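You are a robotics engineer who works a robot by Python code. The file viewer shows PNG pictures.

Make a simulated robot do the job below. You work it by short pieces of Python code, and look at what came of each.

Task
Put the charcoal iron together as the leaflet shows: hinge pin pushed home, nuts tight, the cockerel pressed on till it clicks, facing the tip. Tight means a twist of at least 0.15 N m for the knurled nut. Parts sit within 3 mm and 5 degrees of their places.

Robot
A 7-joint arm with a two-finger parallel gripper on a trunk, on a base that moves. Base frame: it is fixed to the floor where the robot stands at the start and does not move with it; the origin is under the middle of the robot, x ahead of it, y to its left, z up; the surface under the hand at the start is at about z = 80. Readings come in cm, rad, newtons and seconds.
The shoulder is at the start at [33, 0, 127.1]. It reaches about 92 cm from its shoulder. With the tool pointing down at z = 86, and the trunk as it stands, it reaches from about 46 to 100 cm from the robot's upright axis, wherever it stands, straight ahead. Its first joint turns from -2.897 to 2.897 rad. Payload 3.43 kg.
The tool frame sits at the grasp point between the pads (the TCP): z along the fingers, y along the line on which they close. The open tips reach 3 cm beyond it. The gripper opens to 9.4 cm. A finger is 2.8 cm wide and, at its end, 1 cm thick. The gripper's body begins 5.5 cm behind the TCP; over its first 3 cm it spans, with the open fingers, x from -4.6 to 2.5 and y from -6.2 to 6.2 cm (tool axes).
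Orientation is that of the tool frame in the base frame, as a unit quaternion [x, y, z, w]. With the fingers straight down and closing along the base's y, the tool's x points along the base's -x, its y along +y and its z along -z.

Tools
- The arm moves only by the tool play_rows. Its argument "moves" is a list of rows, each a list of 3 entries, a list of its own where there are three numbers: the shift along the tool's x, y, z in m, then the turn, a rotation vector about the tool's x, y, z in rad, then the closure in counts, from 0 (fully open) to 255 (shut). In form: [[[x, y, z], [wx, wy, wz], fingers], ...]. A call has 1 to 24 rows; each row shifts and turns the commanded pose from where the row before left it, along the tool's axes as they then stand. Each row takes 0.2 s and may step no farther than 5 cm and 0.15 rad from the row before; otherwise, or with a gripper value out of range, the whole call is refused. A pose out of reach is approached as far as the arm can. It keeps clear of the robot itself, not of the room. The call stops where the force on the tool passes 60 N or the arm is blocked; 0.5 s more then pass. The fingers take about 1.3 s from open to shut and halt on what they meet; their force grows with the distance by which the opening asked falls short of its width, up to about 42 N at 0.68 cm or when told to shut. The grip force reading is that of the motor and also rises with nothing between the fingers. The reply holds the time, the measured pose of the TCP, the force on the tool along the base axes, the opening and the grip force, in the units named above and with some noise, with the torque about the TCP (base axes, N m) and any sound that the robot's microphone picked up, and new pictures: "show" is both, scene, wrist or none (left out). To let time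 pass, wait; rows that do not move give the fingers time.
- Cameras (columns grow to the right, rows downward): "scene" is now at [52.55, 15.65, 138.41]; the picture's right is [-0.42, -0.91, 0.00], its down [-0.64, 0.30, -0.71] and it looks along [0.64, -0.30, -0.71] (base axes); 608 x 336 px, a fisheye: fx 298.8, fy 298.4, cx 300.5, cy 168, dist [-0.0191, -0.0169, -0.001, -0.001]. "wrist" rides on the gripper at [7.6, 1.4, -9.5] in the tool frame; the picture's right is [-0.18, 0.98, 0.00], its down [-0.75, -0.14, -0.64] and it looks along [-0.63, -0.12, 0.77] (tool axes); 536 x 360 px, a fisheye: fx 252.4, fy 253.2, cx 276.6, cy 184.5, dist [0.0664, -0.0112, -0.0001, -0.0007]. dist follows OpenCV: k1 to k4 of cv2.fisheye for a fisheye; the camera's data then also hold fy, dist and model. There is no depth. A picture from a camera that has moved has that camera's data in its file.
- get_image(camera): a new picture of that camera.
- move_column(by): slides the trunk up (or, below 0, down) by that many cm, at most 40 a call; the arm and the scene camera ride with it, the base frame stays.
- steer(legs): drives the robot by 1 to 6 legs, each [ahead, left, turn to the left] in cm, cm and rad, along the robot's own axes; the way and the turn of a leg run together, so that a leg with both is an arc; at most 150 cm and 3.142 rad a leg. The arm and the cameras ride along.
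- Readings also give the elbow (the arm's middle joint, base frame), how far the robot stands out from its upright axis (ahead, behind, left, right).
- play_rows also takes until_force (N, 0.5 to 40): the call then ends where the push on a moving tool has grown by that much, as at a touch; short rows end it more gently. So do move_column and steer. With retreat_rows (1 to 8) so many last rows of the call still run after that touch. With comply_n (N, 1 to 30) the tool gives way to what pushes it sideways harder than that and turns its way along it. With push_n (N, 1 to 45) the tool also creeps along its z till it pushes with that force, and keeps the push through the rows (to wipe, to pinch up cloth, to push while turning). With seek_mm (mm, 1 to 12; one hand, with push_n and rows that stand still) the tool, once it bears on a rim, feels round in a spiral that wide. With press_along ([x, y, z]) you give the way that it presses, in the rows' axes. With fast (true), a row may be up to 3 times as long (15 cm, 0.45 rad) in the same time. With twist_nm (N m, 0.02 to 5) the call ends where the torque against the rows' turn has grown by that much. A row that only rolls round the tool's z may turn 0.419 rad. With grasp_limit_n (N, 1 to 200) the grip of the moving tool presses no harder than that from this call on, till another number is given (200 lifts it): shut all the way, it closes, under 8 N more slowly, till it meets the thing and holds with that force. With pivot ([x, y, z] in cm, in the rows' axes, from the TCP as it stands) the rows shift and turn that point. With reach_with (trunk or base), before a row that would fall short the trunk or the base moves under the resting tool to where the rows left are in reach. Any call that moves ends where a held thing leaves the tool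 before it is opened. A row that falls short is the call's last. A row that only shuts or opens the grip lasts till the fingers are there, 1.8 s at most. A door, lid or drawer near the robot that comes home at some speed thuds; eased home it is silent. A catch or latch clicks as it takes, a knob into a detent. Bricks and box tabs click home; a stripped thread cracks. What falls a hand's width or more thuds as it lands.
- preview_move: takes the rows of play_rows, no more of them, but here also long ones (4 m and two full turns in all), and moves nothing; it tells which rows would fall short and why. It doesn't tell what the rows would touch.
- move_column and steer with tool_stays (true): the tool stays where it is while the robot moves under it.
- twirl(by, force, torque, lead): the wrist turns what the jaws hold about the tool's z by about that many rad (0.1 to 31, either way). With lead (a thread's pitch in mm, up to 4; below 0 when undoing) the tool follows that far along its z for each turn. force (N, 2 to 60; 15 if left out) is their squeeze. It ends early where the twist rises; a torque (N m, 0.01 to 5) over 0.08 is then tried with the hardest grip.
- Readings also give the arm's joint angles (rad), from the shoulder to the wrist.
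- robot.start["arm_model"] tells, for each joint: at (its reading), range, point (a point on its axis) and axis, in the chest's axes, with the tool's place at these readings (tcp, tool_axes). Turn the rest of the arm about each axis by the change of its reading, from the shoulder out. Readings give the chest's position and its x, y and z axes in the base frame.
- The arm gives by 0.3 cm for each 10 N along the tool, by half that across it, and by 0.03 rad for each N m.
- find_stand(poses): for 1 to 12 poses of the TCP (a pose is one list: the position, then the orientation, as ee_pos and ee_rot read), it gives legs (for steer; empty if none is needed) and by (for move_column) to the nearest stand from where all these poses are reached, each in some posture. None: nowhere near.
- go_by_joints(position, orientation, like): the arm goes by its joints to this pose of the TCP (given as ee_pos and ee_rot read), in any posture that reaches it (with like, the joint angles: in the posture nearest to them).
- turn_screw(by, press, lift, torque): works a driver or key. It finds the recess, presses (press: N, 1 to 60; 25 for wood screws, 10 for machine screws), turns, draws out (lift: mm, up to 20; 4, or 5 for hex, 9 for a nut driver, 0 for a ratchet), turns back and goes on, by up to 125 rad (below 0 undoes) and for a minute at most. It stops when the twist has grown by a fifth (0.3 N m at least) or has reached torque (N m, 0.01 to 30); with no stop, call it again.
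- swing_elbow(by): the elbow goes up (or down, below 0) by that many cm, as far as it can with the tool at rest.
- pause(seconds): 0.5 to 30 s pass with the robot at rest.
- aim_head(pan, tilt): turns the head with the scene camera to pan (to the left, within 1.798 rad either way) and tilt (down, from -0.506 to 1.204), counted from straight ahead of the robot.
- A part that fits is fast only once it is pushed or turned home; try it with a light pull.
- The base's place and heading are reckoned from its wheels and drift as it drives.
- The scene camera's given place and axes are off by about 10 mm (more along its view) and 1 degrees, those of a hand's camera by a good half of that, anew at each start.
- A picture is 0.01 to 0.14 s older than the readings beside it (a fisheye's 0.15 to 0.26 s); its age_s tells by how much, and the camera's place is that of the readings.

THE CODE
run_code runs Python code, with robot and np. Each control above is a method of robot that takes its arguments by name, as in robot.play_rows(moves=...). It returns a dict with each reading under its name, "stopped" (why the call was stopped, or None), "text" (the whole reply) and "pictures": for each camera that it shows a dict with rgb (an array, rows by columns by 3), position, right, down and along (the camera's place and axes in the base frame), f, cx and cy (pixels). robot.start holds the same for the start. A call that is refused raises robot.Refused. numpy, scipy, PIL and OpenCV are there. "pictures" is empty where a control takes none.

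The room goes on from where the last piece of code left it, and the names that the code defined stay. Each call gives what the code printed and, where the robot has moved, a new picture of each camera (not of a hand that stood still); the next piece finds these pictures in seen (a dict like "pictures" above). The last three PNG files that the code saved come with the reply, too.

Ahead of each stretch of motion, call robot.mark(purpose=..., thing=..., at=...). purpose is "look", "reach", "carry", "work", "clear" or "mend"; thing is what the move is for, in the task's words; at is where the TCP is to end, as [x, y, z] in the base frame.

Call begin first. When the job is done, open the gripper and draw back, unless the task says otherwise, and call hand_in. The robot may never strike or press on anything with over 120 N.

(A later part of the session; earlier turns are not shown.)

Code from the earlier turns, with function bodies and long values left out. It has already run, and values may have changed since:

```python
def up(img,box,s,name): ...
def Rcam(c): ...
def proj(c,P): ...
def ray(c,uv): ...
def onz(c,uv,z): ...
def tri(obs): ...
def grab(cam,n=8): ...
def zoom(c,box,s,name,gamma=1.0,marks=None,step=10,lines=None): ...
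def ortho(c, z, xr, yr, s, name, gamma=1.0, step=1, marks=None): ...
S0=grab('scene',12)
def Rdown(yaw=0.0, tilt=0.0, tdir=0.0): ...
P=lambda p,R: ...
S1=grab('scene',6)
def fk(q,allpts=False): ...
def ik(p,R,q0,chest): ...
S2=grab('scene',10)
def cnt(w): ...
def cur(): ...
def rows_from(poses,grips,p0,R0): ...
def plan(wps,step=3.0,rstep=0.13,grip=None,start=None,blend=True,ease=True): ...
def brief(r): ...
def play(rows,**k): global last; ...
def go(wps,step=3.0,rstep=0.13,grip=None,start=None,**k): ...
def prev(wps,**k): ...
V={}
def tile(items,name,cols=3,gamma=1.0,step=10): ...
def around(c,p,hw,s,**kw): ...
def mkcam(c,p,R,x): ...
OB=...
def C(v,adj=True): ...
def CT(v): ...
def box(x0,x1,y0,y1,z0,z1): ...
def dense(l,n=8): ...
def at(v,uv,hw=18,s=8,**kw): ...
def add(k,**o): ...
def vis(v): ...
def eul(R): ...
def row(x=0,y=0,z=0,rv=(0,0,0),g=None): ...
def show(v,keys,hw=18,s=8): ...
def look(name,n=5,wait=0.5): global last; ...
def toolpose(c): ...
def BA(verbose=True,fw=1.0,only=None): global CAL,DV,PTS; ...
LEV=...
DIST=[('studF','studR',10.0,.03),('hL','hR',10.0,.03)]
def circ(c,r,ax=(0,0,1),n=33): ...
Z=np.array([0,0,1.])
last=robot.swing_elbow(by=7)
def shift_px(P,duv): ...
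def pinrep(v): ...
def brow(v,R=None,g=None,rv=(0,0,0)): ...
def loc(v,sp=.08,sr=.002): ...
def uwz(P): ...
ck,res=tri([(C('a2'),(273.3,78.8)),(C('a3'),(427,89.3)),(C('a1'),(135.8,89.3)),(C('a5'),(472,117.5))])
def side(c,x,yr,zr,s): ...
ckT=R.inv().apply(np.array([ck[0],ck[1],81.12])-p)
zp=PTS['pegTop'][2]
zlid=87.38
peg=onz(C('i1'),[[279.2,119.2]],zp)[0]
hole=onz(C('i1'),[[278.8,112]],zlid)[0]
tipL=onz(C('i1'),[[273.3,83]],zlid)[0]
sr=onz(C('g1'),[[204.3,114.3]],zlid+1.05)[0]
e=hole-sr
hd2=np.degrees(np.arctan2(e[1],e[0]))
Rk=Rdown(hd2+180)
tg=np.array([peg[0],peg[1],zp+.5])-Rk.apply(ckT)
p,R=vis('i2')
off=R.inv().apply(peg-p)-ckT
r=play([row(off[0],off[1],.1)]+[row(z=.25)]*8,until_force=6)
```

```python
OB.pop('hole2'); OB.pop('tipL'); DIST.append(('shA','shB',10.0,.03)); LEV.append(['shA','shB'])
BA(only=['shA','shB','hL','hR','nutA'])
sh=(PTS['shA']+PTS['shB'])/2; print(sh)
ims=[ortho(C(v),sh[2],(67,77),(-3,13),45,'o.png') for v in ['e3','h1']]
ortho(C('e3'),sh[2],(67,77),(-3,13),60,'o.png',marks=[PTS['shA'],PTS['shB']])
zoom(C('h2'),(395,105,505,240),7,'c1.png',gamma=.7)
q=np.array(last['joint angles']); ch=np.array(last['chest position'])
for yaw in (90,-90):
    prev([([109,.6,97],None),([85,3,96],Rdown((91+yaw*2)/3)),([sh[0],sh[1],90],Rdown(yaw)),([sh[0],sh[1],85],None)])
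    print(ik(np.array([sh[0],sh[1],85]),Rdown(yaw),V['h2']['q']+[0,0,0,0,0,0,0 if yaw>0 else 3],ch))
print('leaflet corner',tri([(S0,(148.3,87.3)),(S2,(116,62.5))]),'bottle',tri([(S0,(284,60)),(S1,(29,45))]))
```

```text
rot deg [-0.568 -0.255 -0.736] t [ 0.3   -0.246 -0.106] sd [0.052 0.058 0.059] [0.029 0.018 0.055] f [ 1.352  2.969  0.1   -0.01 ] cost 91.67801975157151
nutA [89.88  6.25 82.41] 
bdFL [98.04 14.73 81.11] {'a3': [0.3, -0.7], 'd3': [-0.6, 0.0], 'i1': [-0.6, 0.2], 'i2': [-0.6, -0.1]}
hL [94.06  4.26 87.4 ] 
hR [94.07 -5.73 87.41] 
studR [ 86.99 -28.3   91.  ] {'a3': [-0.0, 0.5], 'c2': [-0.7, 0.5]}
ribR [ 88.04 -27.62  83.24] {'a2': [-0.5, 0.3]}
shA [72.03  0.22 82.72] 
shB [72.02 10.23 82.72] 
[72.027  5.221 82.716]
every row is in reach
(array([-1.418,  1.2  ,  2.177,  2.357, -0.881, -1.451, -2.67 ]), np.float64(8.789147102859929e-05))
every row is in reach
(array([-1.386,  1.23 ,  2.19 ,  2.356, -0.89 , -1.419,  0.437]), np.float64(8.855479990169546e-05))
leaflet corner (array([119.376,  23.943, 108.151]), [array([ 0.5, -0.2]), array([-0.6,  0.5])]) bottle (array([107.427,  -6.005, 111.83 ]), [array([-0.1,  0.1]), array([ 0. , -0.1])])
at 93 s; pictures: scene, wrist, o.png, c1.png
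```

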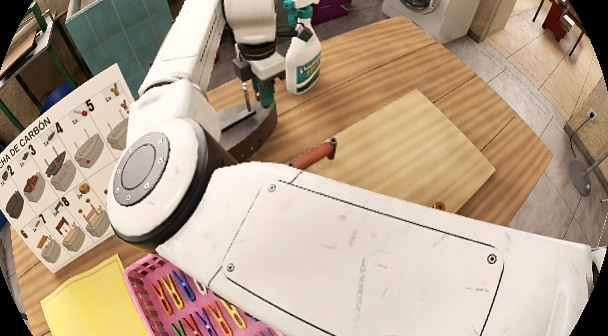

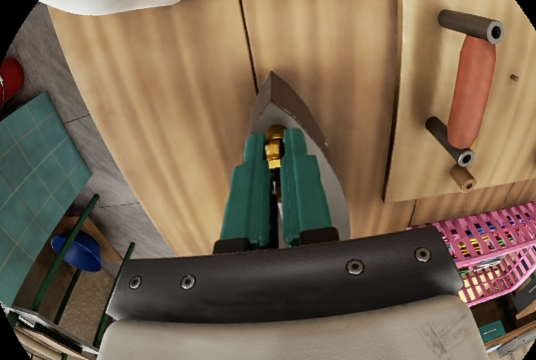

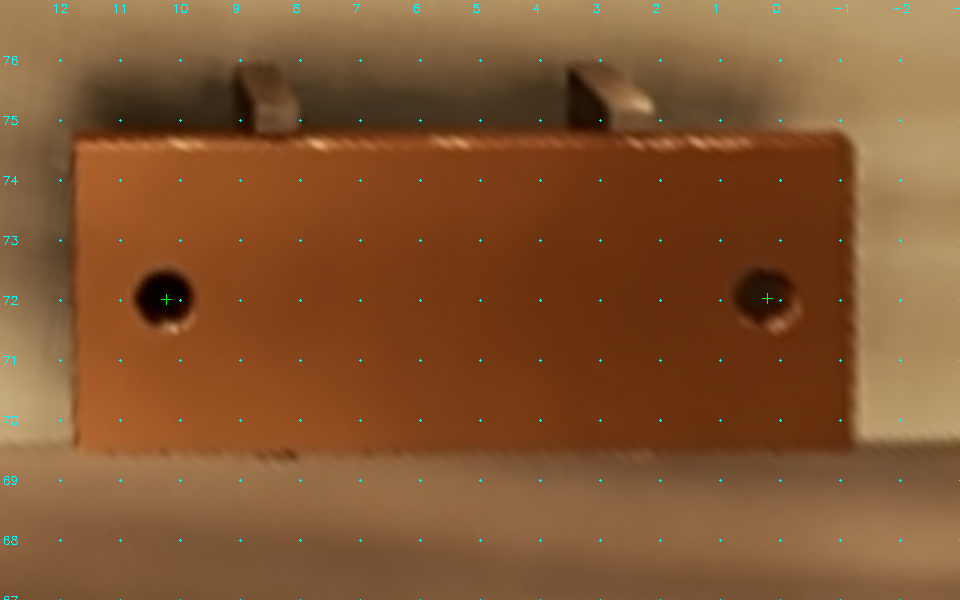

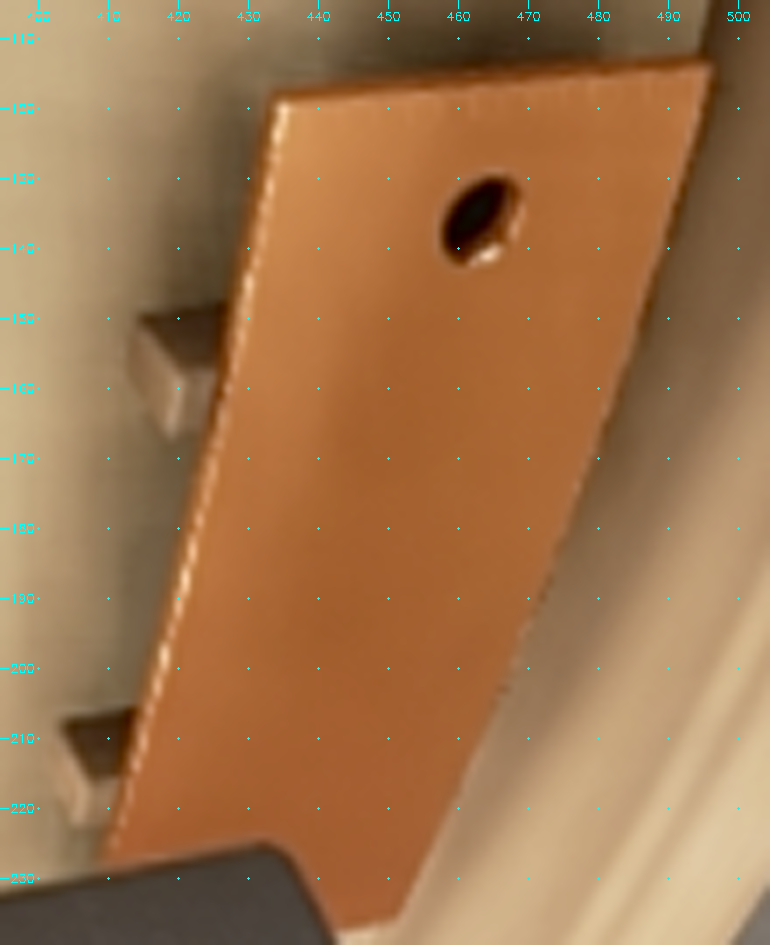

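```python
robot.mark(purpose='clear',thing='cockerel',at=[109,.6,96.5])
play([row(g=cnt(3.0))]); look('i4',wait=0)
tg=np.array([sh[0],sh[1]-.5,85.05])
robot.mark(purpose='reach',thing='heat shield',at=tg.tolist())
p,R=cur()
go([(p+5*Z,R),([100,1,97],Rdown(90)),(tg+[2,0,6],None),(tg+[0,0,2.5],None)],grip=cnt(7.0)); look('j1')
tile(show('j1',['shA','shB','hL','hR','nutA','holder']),'t1.png',cols=3,gamma=.7)
zoom(C('i4'),(215,65,345,255),6,'c1.png',gamma=.7)
```

```text
t 93.7 stop None p [109.01, 0.47, 92.12] e [91.13  0.24  0.08] F [-0.4, -0.4, -0.1] T [0.0, 0.01, -0.02] open 2.96 gf 0.1 
   q [-0.632, 1.237, 1.482, 1.197, -1.23, -1.531, -2.149] elb [82.91, 20.48, 115.25] chest [52.32, 2.78, 127.21] {'mean force': [-0.3, 0.19, -0.6], "joints allow a turn about the tool's z of": [5.061, -0.873], 'heard': 'pop'}
t 97.2 stop None p [71.93, 4.86, 87.45] e [90.   -0.49 -0.  ] F [0.0, -0.1, -0.1] T [-0.01, -0.01, -0.01] open 6.95 gf 0.0 
   q [-1.473, 1.138, 2.094, 2.416, -0.899, -1.581, -2.632] elb [58.48, 35.34, 109.88] chest [52.25, 2.81, 127.26] {"joints allow a turn about the tool's z of": [1.396, -0.873]}
t 97.7 stop None p [71.96, 4.86, 87.48] e [90.16 -0.32  0.  ] F [-0.1, 0.5, -0.5] T [-0.01, -0.01, 0.01] open 6.95 gf 0.1 
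   q [-1.471, 1.138, 2.091, 2.416, -0.902, -1.581, -2.632] elb [58.48, 35.34, 109.88] chest [52.25, 2.81, 127.26] {'mean force': [-0.28, 0.16, 0.27]}
at 98 s; pictures: scene, wrist, t1.png, c1.png
```

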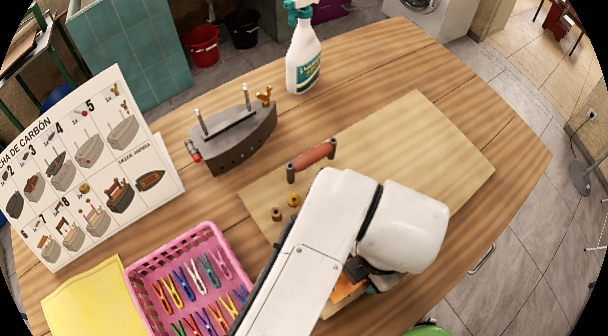

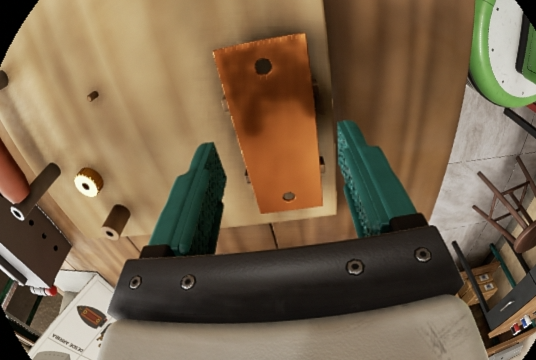

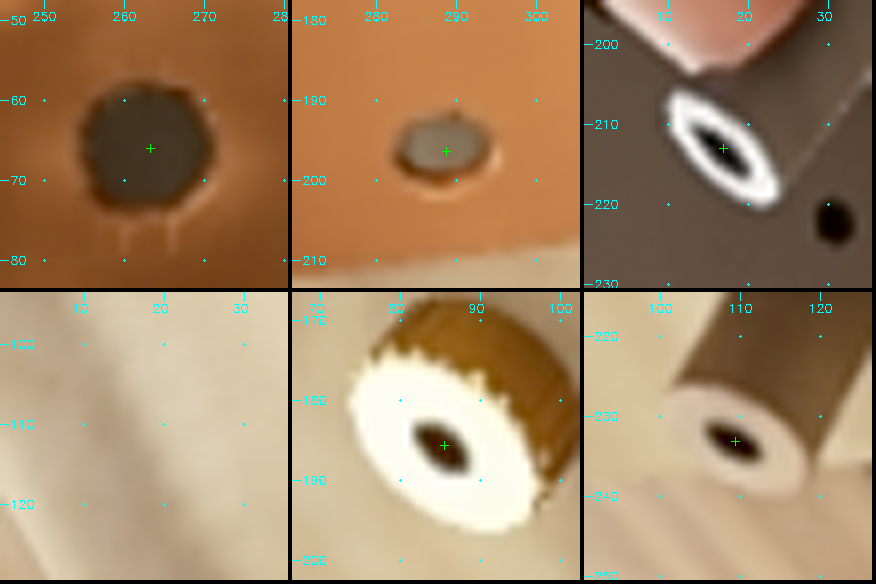

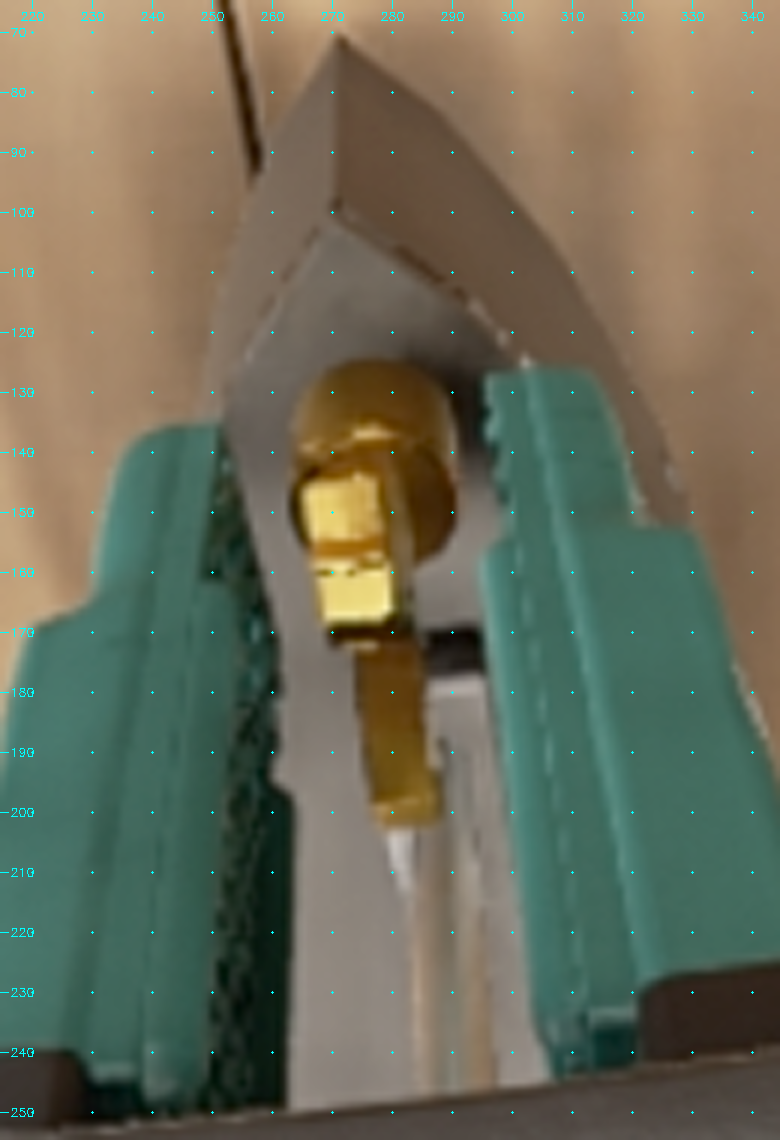

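```python
add('shA',j1=(262.9,65.9)); add('shB',j1=(288.4,196.1)); add('hL',j1=(16.8,212.9)); add('nutA',j1=(85.1,185.7)); add('holder',j1=(109.1,233.1))
robot.mark(purpose='mend',thing='cockerel',at=[peg[0],peg[1],92.05])
Rk=Rdown(hd2+180); tg=np.array([peg[0],peg[1],92.05])
go([([76,4.5,92],None),([101,0.3,97],Rk),(tg+[0,0,5],None),(tg+[0,0,2],None)],grip=cnt(2.6)); look('k1')
Lc=[circ([peg[0],peg[1],z],.8) for z in (87.38,89.06)]
tile(show('k1',['hL','hR','holder','bdFL',tipL])+[around(C('k1'),[peg[0],peg[1],88.2],18,8,lines=Lc)]+show('i4',['hL','hR','holder','bdFL',tipL])+[around(C('i4'),[peg[0],peg[1],88.2],18,8,lines=Lc)],'t1.png',cols=3,gamma=.7)
```

```text
t 101.3 stop None p [109.23, 0.36, 93.99] e [91.3   0.32 -0.17] F [-1.0, -0.2, 0.0] T [-0.01, 0.0, -0.02] open 2.62 gf 0.1 
   q [-0.627, 1.241, 1.435, 1.208, -1.22, -1.581, -2.154] elb [83.25, 20.31, 115.73] chest [52.26, 2.81, 127.24] {"joints allow a turn about the tool's z of": [5.061, -0.873]}
t 101.8 stop None p [109.22, 0.37, 94.02] e [91.3   0.32 -0.  ] F [0.2, 0.5, -0.2] T [0.01, -0.01, 0.01] open 2.62 gf 0.1 
   q [-0.627, 1.241, 1.435, 1.21, -1.22, -1.58, -2.154] elb [83.25, 20.31, 115.73] chest [52.26, 2.81, 127.23] {'mean force': [0.03, 0.16, 0.14]}
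at 102 s; pictures: scene, wrist, t1.png
```

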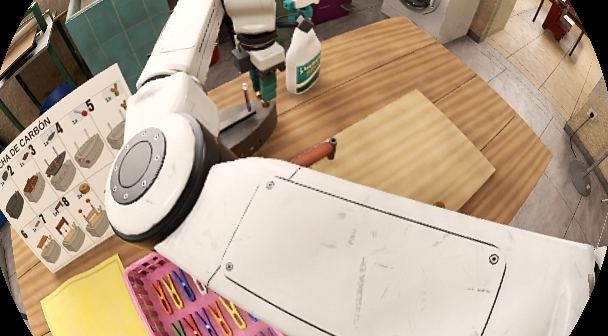

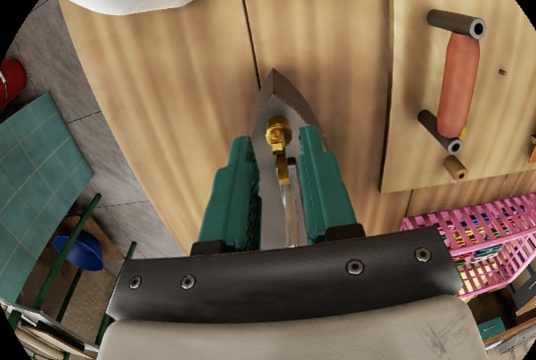

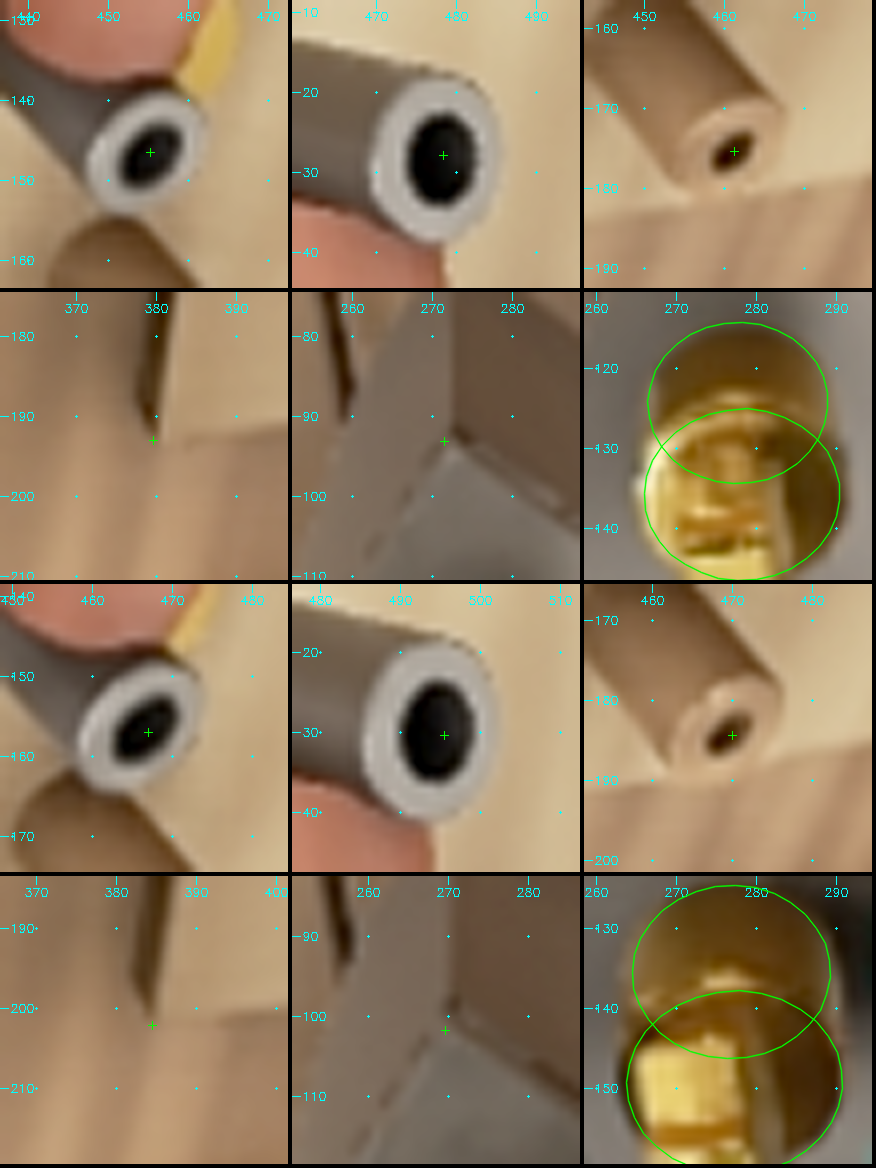

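```python
add('hL',k1=(455.2,147.0)); add('hR',k1=(478.2,28.3)); add('holder',k1=(460.9,175.3)); add('bdFL',k1=(380.3,193.2)); loc('k1')
ckn=onz(C('k1'),[[278.2,135.6]],89.04)[0]; print(ckn,peg)
tg=np.array([ckn[0],peg[1],92.15])
go([(tg,Rk)],step=.8,start=vis('k1'),until_force=3); look('k2')
tile(show('k2',['hL','hR','holder','bdFL',tipL])+[(CT('k2'),(259,122,299,162),7,dict(lines=[circ([0,0,4.8],.8),circ([0,0,3.12],.8)]))],'t1.png',cols=3,gamma=.7)
```

```text
k1 [-0.02  0.01 -0.06] [ 0.02 -0.05  0.03] res px [-0.5 -0.   0.1 -0.3  0.   0.1  0.4  0.2]
[109.14    0.466  89.04 ] [109.118   0.53   88.7  ]
t 103.2 stop None p [109.21, 0.56, 92.14] e [90.81 -0.4   0.08] F [-0.3, 0.0, -0.4] T [-0.01, 0.03, 0.0] open 2.62 gf 0.1 
   q [-0.634, 1.227, 1.47, 1.203, -1.21, -1.532, -2.145] elb [82.61, 20.49, 115.02] chest [52.26, 2.81, 127.26] {"joints allow a turn about the tool's z of": [5.061, -0.873]}
t 103.7 stop None p [109.21, 0.55, 92.16] e [90.81 -0.41 -0.08] F [0.4, -0.7, 1.1] T [0.01, 0.02, -0.03] open 2.62 gf 0.2 
   q [-0.634, 1.227, 1.47, 1.204, -1.21, -1.534, -2.145] elb [82.61, 20.49, 115.02] chest [52.26, 2.81, 127.26] {'mean force': [0.16, 0.36, -0.16]}
at 104 s; pictures: scene, wrist, t1.png
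```

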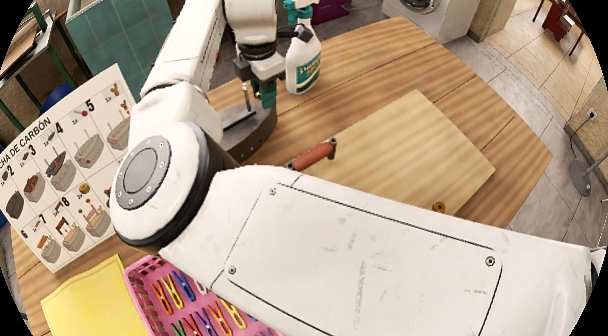

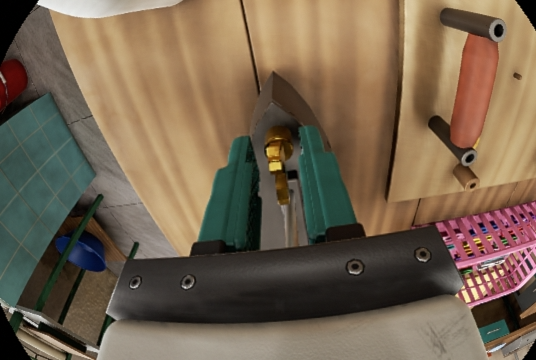

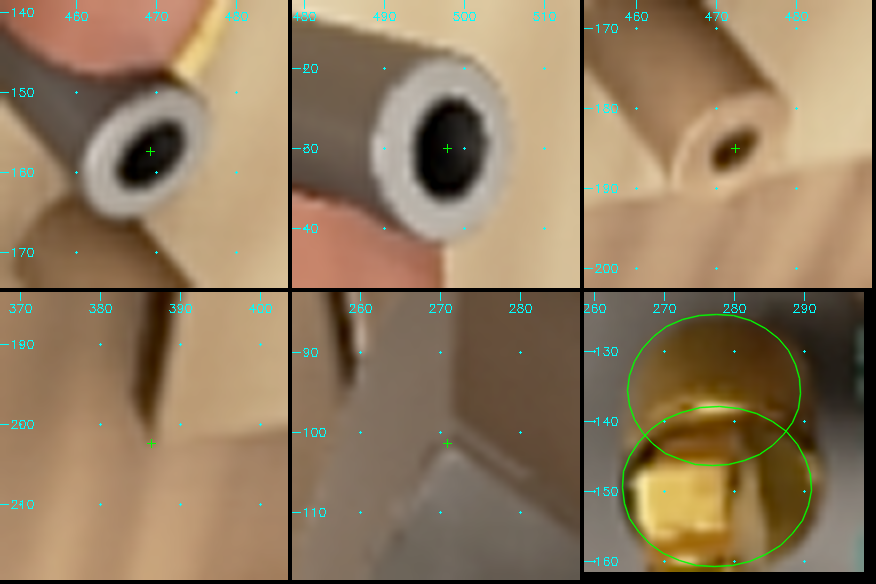

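```python
R=cur()[1]
play([row(0,.06,0,rv=R.inv().apply(np.radians([0,.3,.25])))])
r=play([row(g=255),row(g=255),row(g=255)],grasp_limit_n=6); print(r['text'].split('\n')[-3:]); look('k3',wait=0)
r=play([row(z=-.1)]*4,until_force=2); look('k4')
tile([(CT(v),(249,90,309,170),7,dict(lines=[circ([0,0,4.8],.8),circ([0,0,3.12],.8)])) for v in ['k2','k3','k4']],'t1.png',cols=3,gamma=.7)
```

```text
t 104.3 stop None p [109.1, 0.45, 92.02] e [91.3   0.32 -0.17] F [-0.5, -0.3, 1.0] T [-0.01, -0.02, 0.0] open 2.62 gf 0.1 
   q [-0.627, 1.225, 1.466, 1.19, -1.216, -1.541, -2.147] elb [82.91, 20.06, 115.13] chest [52.27, 2.8, 127.25] {"joints allow a turn about the tool's z of": [5.061, -0.873]}
t 106.0 stop None p [109.08, 0.42, 92.12] e [91.21  0.17  0.32] F [-0.3, -0.5, 0.2] T [0.0, 0.04, 0.01] open 1.63 gf 5.8 
   q [-0.627, 1.227, 1.466, 1.194, -1.211, -1.543, -2.15] elb [82.91, 20.06, 115.13] chest [52.26, 2.81, 127.26] {'mean force': [-0.17, -0.07, 0.01], "joints allow a turn about the tool's z of": [5.061, -0.873]}
['chest position: [52.26, 2.81, 127.26]', 'chest axes: [[1.0, -0.0026, -0.0002], [0.0026, 1.0, -0.0001], [0.0002, 0.0001, 1.0]]', 'head pan, tilt: [-0.6, 1.051]']
t 107.2 stop stopped in row 4: the held thing left the tool; the commanded pose is now the measured one p [109.13, 0.52, 92.36] e [91.21  0.17  0.32] F [0.0, 0.0, 0.7] T [-0.01, 0.05, 0.01] open 1.0 gf 16.4 
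   q [-0.628, 1.23, 1.463, 1.197, -1.213, -1.548, -2.152] elb [82.88, 20.4, 115.16] chest [52.26, 2.81, 127.26] {"joints allow a turn about the tool's z of": [5.061, -0.873], 'stopped in row 4': 'the held thing left the tool; the commanded pose is now the measured one'}
t 107.8 stop None p [109.13, 0.54, 92.36] e [91.21  0.17  0.32] F [-0.1, -0.1, 0.0] T [0.01, -0.02, 0.03] open 0.96 gf 15.3 
   q [-0.627, 1.23, 1.463, 1.197, -1.213, -1.55, -2.152] elb [82.88, 20.4, 115.16] chest [52.26, 2.81, 127.26] {'mean force': [0.07, 0.1, 0.38]}
at 108 s; pictures: scene, wrist, t1.png
```

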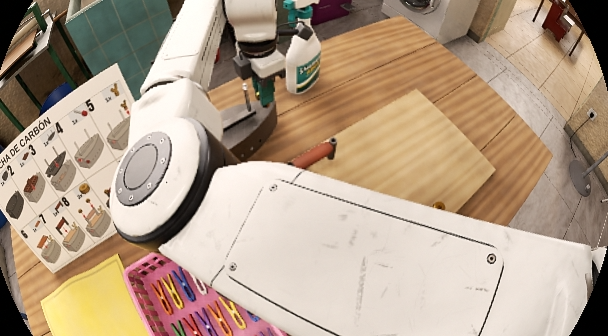

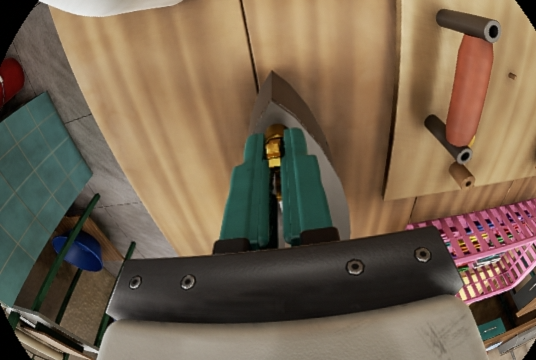

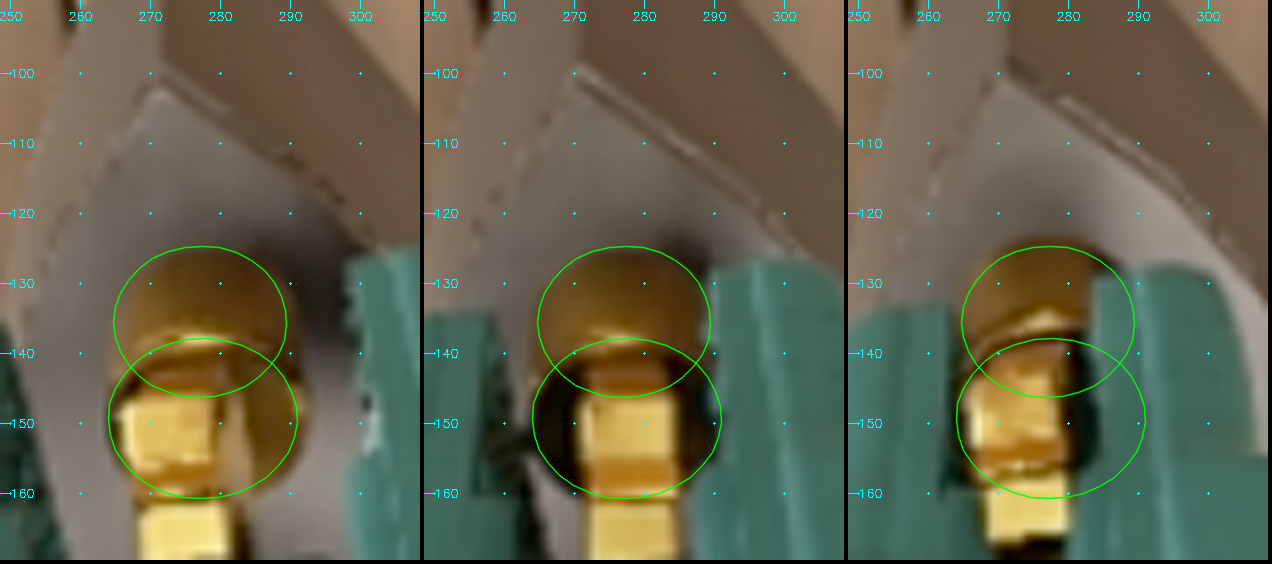

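```python
r=play([row(z=-.3)]+[row(z=-.5)]*3,until_force=3); look('k5')
tile(show('k5',['hL','hR','holder','bdFL',tipL,hole])+[(CT('k5'),(259,116,295,152),8,dict(lines=[circ([0,0,5],.8),circ([0,0,3.32],.8)]))],'t1.png',cols=4,gamma=.7)
```

```text
t 108.9 stop None p [109.18, 0.39, 94.15] e [91.21  0.17  0.32] F [0.4, 0.3, -0.4] T [-0.01, 0.03, 0.01] open 0.96 gf 15.6 
   q [-0.63, 1.25, 1.443, 1.216, -1.223, -1.58, -2.162] elb [83.4, 20.67, 116.09] chest [52.26, 2.81, 127.26] {"joints allow a turn about the tool's z of": [5.061, -0.873]}
t 109.4 stop None p [109.19, 0.38, 94.12] e [91.21  0.17  0.32] F [-0.6, 0.5, -0.3] T [0.02, 0.03, -0.01] open 0.96 gf 15.6 
   q [-0.63, 1.25, 1.443, 1.216, -1.223, -1.58, -2.161] elb [83.4, 20.67, 116.09] chest [52.26, 2.81, 127.25] {'mean force': [0.1, 0.25, -0.57]}
at 109 s; pictures: scene, wrist, t1.png
```

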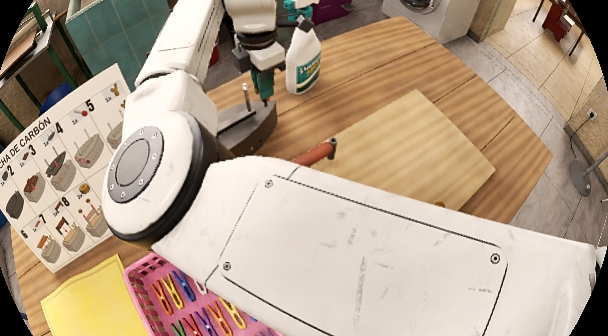

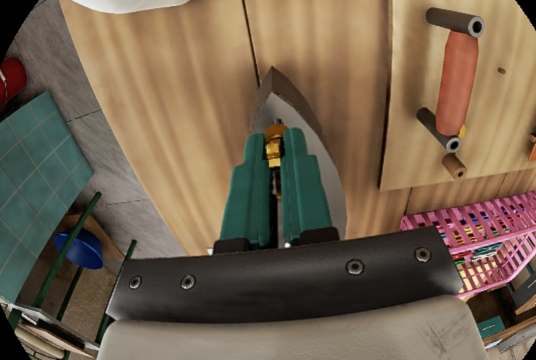

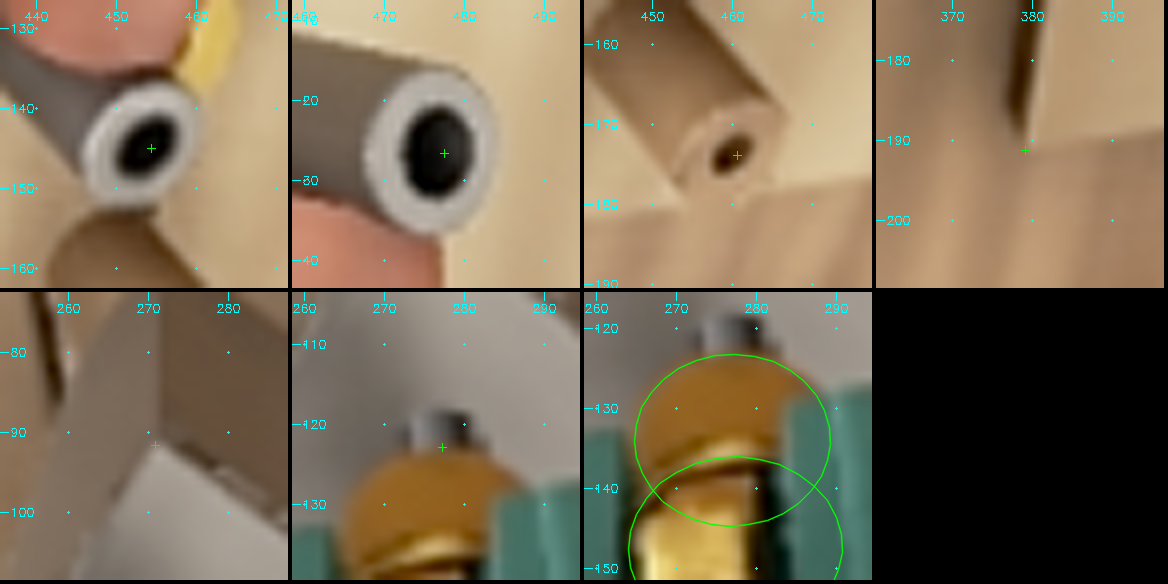

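```python
robot.mark(purpose='work',thing='cockerel',at=[peg[0],peg[1],92.1])
r=play([row(-.08,.02,.15)]+[row(z=.35)]*4,until_force=4)
if not r['stopped']:
    r=play([row()]*6,push_n=9); print(r['text'])
look('k6')
tile(show('k6',['hL','hR','holder','bdFL',tipL])+[(CT('k6'),(259,116,295,152),8,dict(lines=[circ([0,0,5],.8),circ([0,0,3.32],.8)]))],'t1.png',cols=3,gamma=.7)
```

```text
t 110.9 stop None p [109.05, 0.67, 92.63] e [91.21  0.17  0.32] F [0.3, -0.2, -0.3] T [-0.03, 0.03, 0.0] open 0.95 gf 15.3 
   q [-0.63, 1.227, 1.45, 1.203, -1.206, -1.56, -2.15] elb [82.76, 20.44, 114.94] chest [52.26, 2.81, 127.26] {"joints allow a turn about the tool's z of": [5.061, -0.873]}
t 112.3 stop None p [108.92, 0.56, 92.43] e [91.13  0.16  0.16] F [-4.6, 0.0, 10.7] T [-0.02, -0.01, -0.01] open 0.95 gf 15.4 
   q [-0.628, 1.22, 1.45, 1.197, -1.201, -1.555, -2.147] elb [82.61, 20.41, 114.93] chest [52.21, 2.81, 127.27] {'mean force': [-1.39, 0.13, 5.86], "joints allow a turn about the tool's z of": [5.061, -0.873], 'heard': 'snap'}
time_s: 112.3
ee_pos: [108.92, 0.56, 92.43]
ee_rot: [0.714, -0.7, -0.002, 0.0]
ft_force: [-4.6, 0.0, 10.7]
mean force: [-1.39, 0.13, 5.86]
torque: [-0.02, -0.01, -0.01]
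opening: 0.95
grasp_force: 15.4
joint angles: [-0.628, 1.22, 1.45, 1.197, -1.201, -1.555, -2.147]
elbow: [82.61, 20.41, 114.93]
joints allow a turn about the tool's z of: [5.061, -0.873]
trunk travel left (down, up): [-46.7, 14.3]
robot x, y, heading: [18.87, 3.31, -0.003]
stands out: [97.7, 45.0, 31.3, 31.2]
chest position: [52.21, 2.81, 127.27]
chest axes: [[1.0, -0.0026, 0.0001], [0.0026, 1.0, -0.0001], [-0.0001, 0.0001, 1.0]]
head pan, tilt: [-0.6, 1.051]
heard: snap
t 112.8 stop None p [108.92, 0.56, 92.43] e [91.13  0.16  0.16] F [-3.8, -0.1, 10.1] T [-0.07, 0.02, 0.05] open 0.95 gf 15.7 
   q [-0.628, 1.22, 1.45, 1.197, -1.201, -1.555, -2.145] elb [82.5, 20.36, 114.69] chest [52.21, 2.8, 127.27] {'mean force': [-4.25, -0.45, 10.06]}
at 113 s; pictures: scene, wrist, t1.png
```

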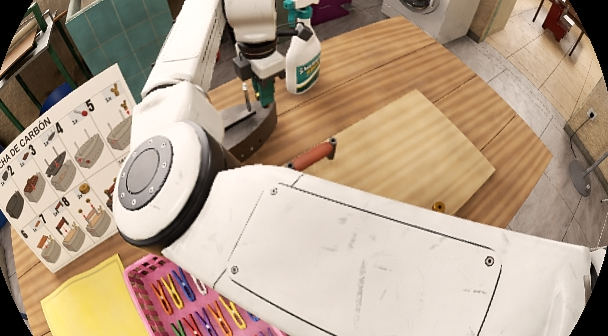

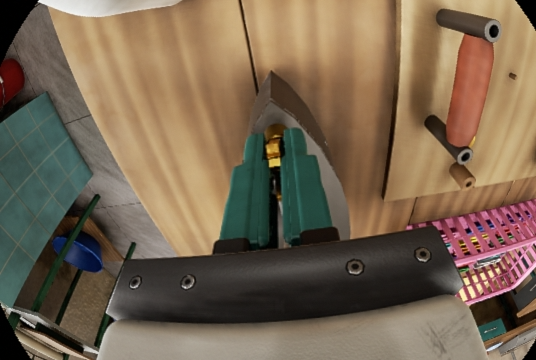

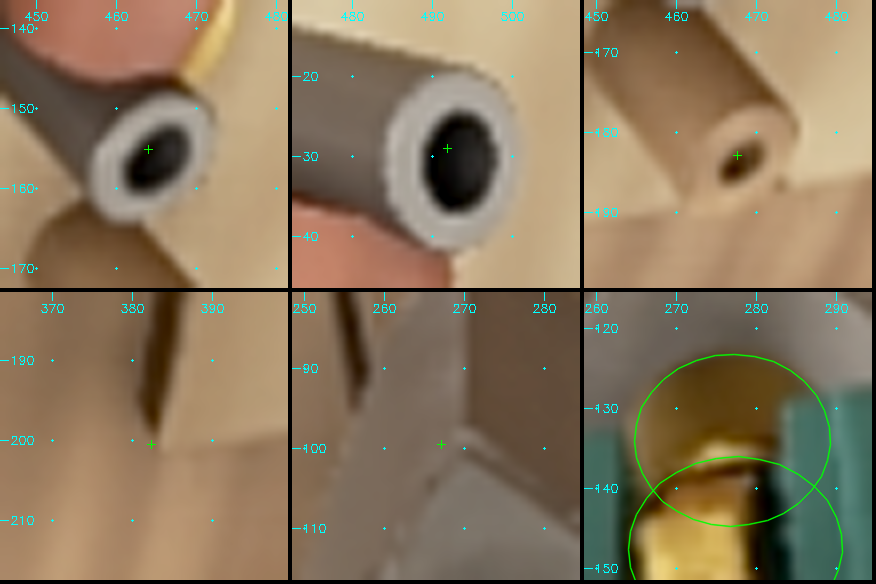

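```python
r=play([brow(np.array([-.06,0,.15])),row(),row()])
```

```text
t 113.5 stop None p [108.91, 0.56, 92.43] e [91.13  0.16  0.16] F [0.5, -0.8, 5.2] T [-0.01, 0.03, 0.02] open 0.95 gf 15.3 
   q [-0.63, 1.218, 1.449, 1.201, -1.199, -1.555, -2.149] elb [82.67, 20.13, 114.72] chest [52.25, 2.81, 127.26] {'mean force': [0.52, -1.18, 5.1], "joints allow a turn about the tool's z of": [5.061, -0.873]}
at 114 s; pictures: scene, wrist
```

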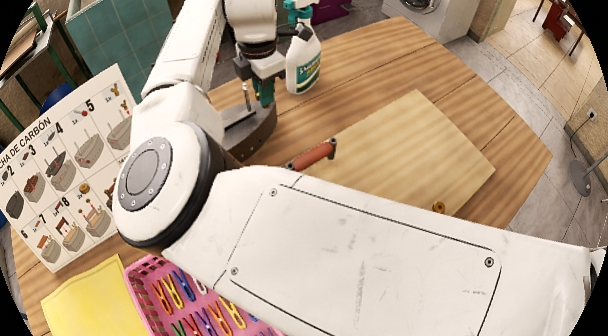

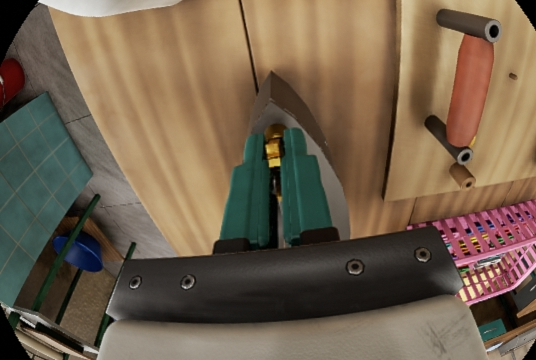

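```python
robot.mark(purpose='clear',thing='cockerel',at=[109,.6,97])
r=play([row(g=cnt(3.0))],grasp_limit_n=200); print(r.get('heard')); look('k7',wait=0)
tile([(C(v),(249,90,309,210),7,dict(lines=Lc)) for v in ['i4','k7']],'t1.png',cols=2,gamma=.7)
```

```text
t 114.7 stop None p [108.94, 0.56, 92.38] e [91.21  0.17  0.32] F [-0.3, 0.1, -0.6] T [0.0, -0.01, 0.02] open 2.97 gf 0.2 
   q [-0.628, 1.218, 1.449, 1.197, -1.199, -1.557, -2.147] elb [82.67, 20.13, 114.72] chest [52.26, 2.81, 127.25] {'mean force': [-0.23, -0.06, 0.69], "joints allow a turn about the tool's z of": [5.061, -0.873]}
None
at 115 s; pictures: scene, wrist, t1.png
```

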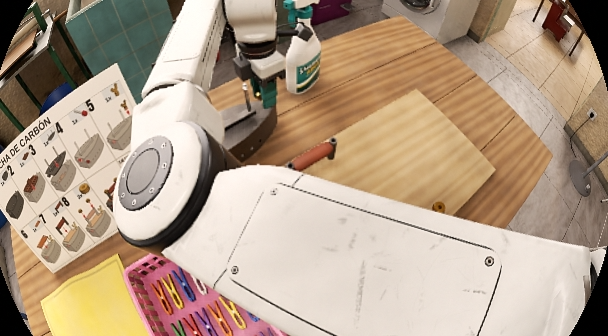

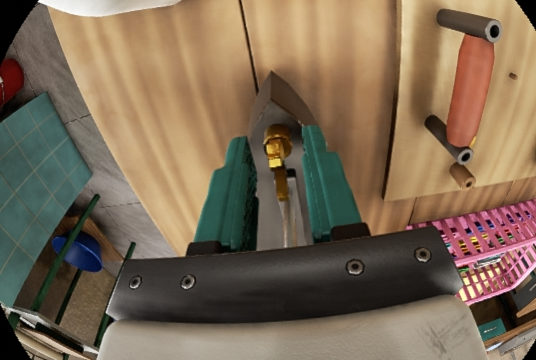

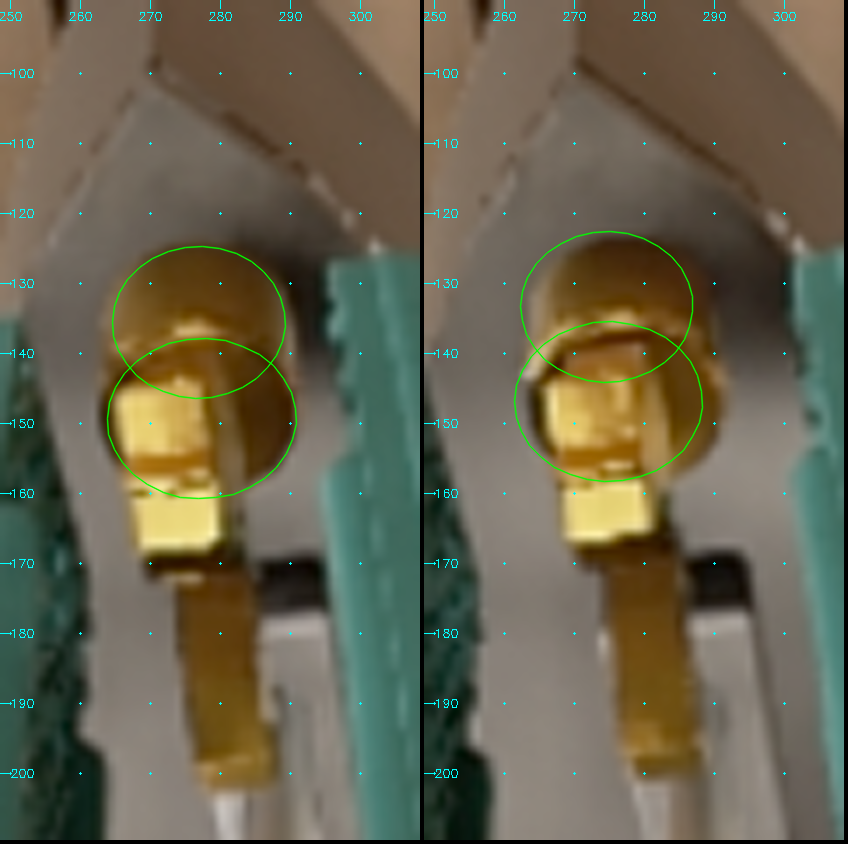

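```python
BA(only=['shA','shB','j1']); PTS['tipL']=tipL
sh=(PTS['shA']+PTS['shB'])/2; tg=np.array([sh[0],sh[1]-.5,85.05])
robot.mark(purpose='reach',thing='heat shield',at=tg.tolist())
p,R=cur()
go([(p+5*Z,R),([100,1,97],Rdown(90)),(tg+[2,0,6],None),(tg+[0,0,1.6],None)],grip=cnt(6.8)); look('l1')
tile(show('l1',['shA','shB','hL','nutA','holder']),'t1.png',cols=3,gamma=.7)
```

```text
rot deg [-0.566 -0.25  -0.741] t [ 0.297 -0.246 -0.106] sd [0.05  0.055 0.056] [0.028 0.017 0.054] f [ 1.351  2.968  0.099 -0.011] cost 94.94172763409233
bdFL [98.03 14.73 81.12] {'a3': [0.3, -0.7], 'd3': [-0.6, 0.0], 'i1': [-0.5, 0.2], 'k1': [-0.5, -0.0]}
studR [ 87.   -28.29  91.  ] {'a3': [-0.0, 0.5], 'c2': [-0.7, 0.5]}
ribR [ 88.05 -27.62  83.24] {'a2': [-0.5, 0.3]}
shA [72.03  0.21 82.7 ] 
shB [72.02 10.22 82.7 ] 
j1 [-0.    0.02  0.01] [-0.03  0.01  0.01]
t 118.5 stop None p [72.01, 4.57, 86.32] e [90.16 -0.   -0.16] F [-0.2, -0.6, -0.7] T [0.02, -0.01, 0.01] open 6.78 gf 0.1 
   q [-1.501, 1.089, 2.107, 2.388, -0.869, -1.597, -2.588] elb [57.73, 34.62, 108.1] chest [52.25, 2.81, 127.24] {"joints allow a turn about the tool's z of": [1.571, -0.873]}
t 119.0 stop None p [72.02, 4.58, 86.35] e [90.16  0.08 -0.08] F [-0.1, 0.7, -0.9] T [0.02, -0.01, 0.0] open 6.78 gf 0.0 
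   q [-1.501, 1.089, 2.105, 2.388, -0.871, -1.599, -2.588] elb [57.71, 34.53, 108.28] chest [52.25, 2.81, 127.24] {'mean force': [0.0, -0.04, 0.18]}
at 119 s; pictures: scene, wrist, t1.png
```

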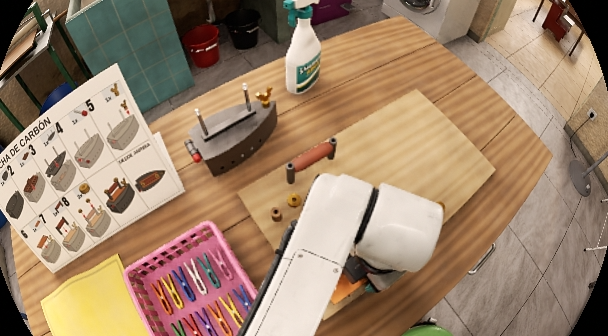

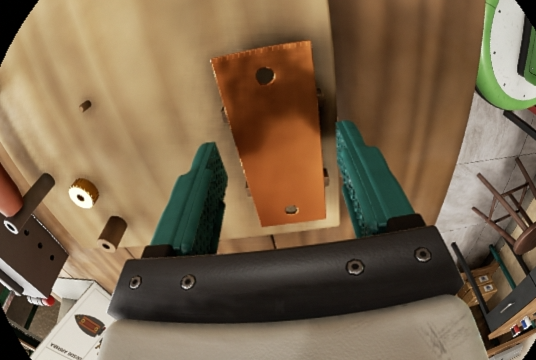

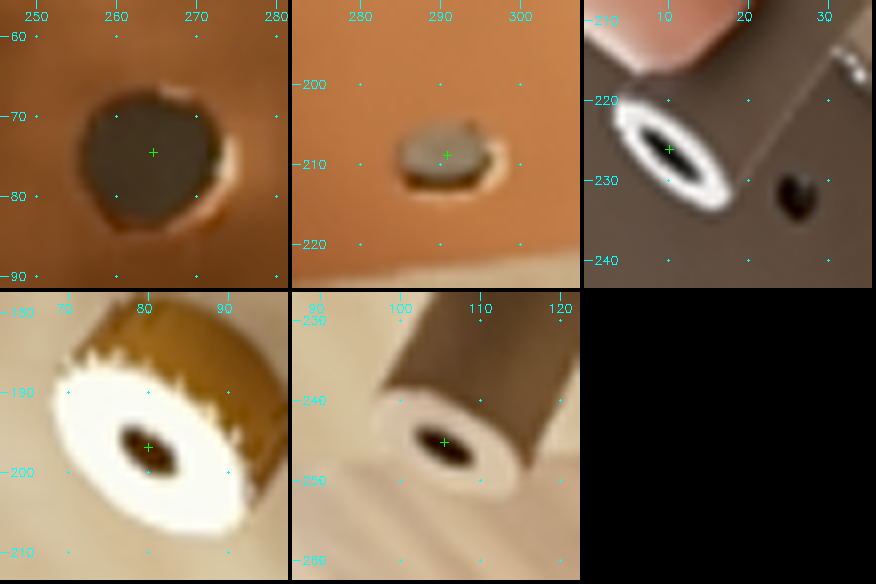

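```python
add('shA',l1=(264.5,75.4)); add('shB',l1=(290.9,209.4)); add('hL',l1=(10.3,226.8)); add('nutA',l1=(80.1,197.3)); add('holder',l1=(105.5,245.7)); loc('l1')
p,R=vis('l1'); print(p)
play([brow((tg-p)*.5),brow((tg-p)*.5)],until_force=4)
play([row(g=255)]); look('l2',wait=0)
zs=vis('l2')[0][2]-sh[2]; print(zs,last['opening'])
assert 4.8<last['opening']<5.4
sF=np.array([109.04,4.42,96.17]); sR=np.array([108.85,14.42,96.17]); sm=(sF+sR)/2
Rs=Rdown(hd2+180); tg2=sm-Rs.apply([-.5,0,0]); tg2[2]=99.9
robot.mark(purpose='carry',thing='heat shield',at=[tg2[0],tg2[1],91.0])
p,R=cur()
go([(p+[.3,0,5],R),([97,8,101],Rs),(tg2+[-1,0,1.2],None),(tg2,None)]); look('l3')
tile(show('l2',['shA','shB','nutA','holder'])+show('l3',[sF,sR,'hL','holder','bdFL','nutA',tipL]),'t1.png',cols=4,gamma=.7)
```

```text
l1 [ 0.01 -0.   -0.01] [-0.01 -0.03 -0.02] res px [-0.   0.1  0.  -0.1  0.1 -0.1 -0.1 -0.   0.1  0. ]
[72.095  4.556 86.367]
t 120.0 stop None p [71.99, 4.79, 84.92] e [90.16  0.08 -0.08] F [-0.5, 0.2, 0.3] T [0.02, -0.01, -0.01] open 6.78 gf 0.2 
   q [-1.517, 1.086, 2.14, 2.361, -0.845, -1.566, -2.569] elb [57.53, 34.8, 107.98] chest [52.25, 2.81, 127.24] {"joints allow a turn about the tool's z of": [1.745, -1.047]}
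t 121.4 stop None p [71.99, 4.75, 84.92] e [90.16  0.08 -0.08] F [0.6, 0.5, 0.2] T [-0.04, -0.02, -0.01] open 5.11 gf 41.5 
   q [-1.504, 1.094, 2.142, 2.361, -0.848, -1.557, -2.581] elb [57.44, 34.54, 108.28] chest [52.25, 2.82, 127.23] {'mean force': [0.02, -0.03, 0.17], "joints allow a turn about the tool's z of": [1.745, -1.047]}
2.3181654793827846 5.11
t 125.0 stop None p [108.95, 8.94, 100.07] e [91.13 -0.08 -0.24] F [-0.4, -0.8, -0.8] T [-0.01, 0.01, 0.01] open 5.11 gf 41.8 
   q [-0.785, 1.34, 1.422, 1.255, -1.309, -1.634, -2.037] elb [80.27, 25.9, 119.44] chest [52.3, 2.76, 127.25] {"joints allow a turn about the tool's z of": [5.061, -1.047]}
t 125.5 stop None p [108.92, 8.95, 100.06] e [91.13 -0.16 -0.16] F [0.1, 0.1, -2.0] T [0.02, 0.06, 0.01] open 5.11 gf 42.3 
   q [-0.787, 1.34, 1.424, 1.257, -1.309, -1.634, -2.039] elb [80.27, 25.9, 119.44] chest [52.31, 2.76, 127.25] {'mean force': [-0.22, 0.03, -1.7]}
at 126 s; pictures: scene, wrist, t1.png
```

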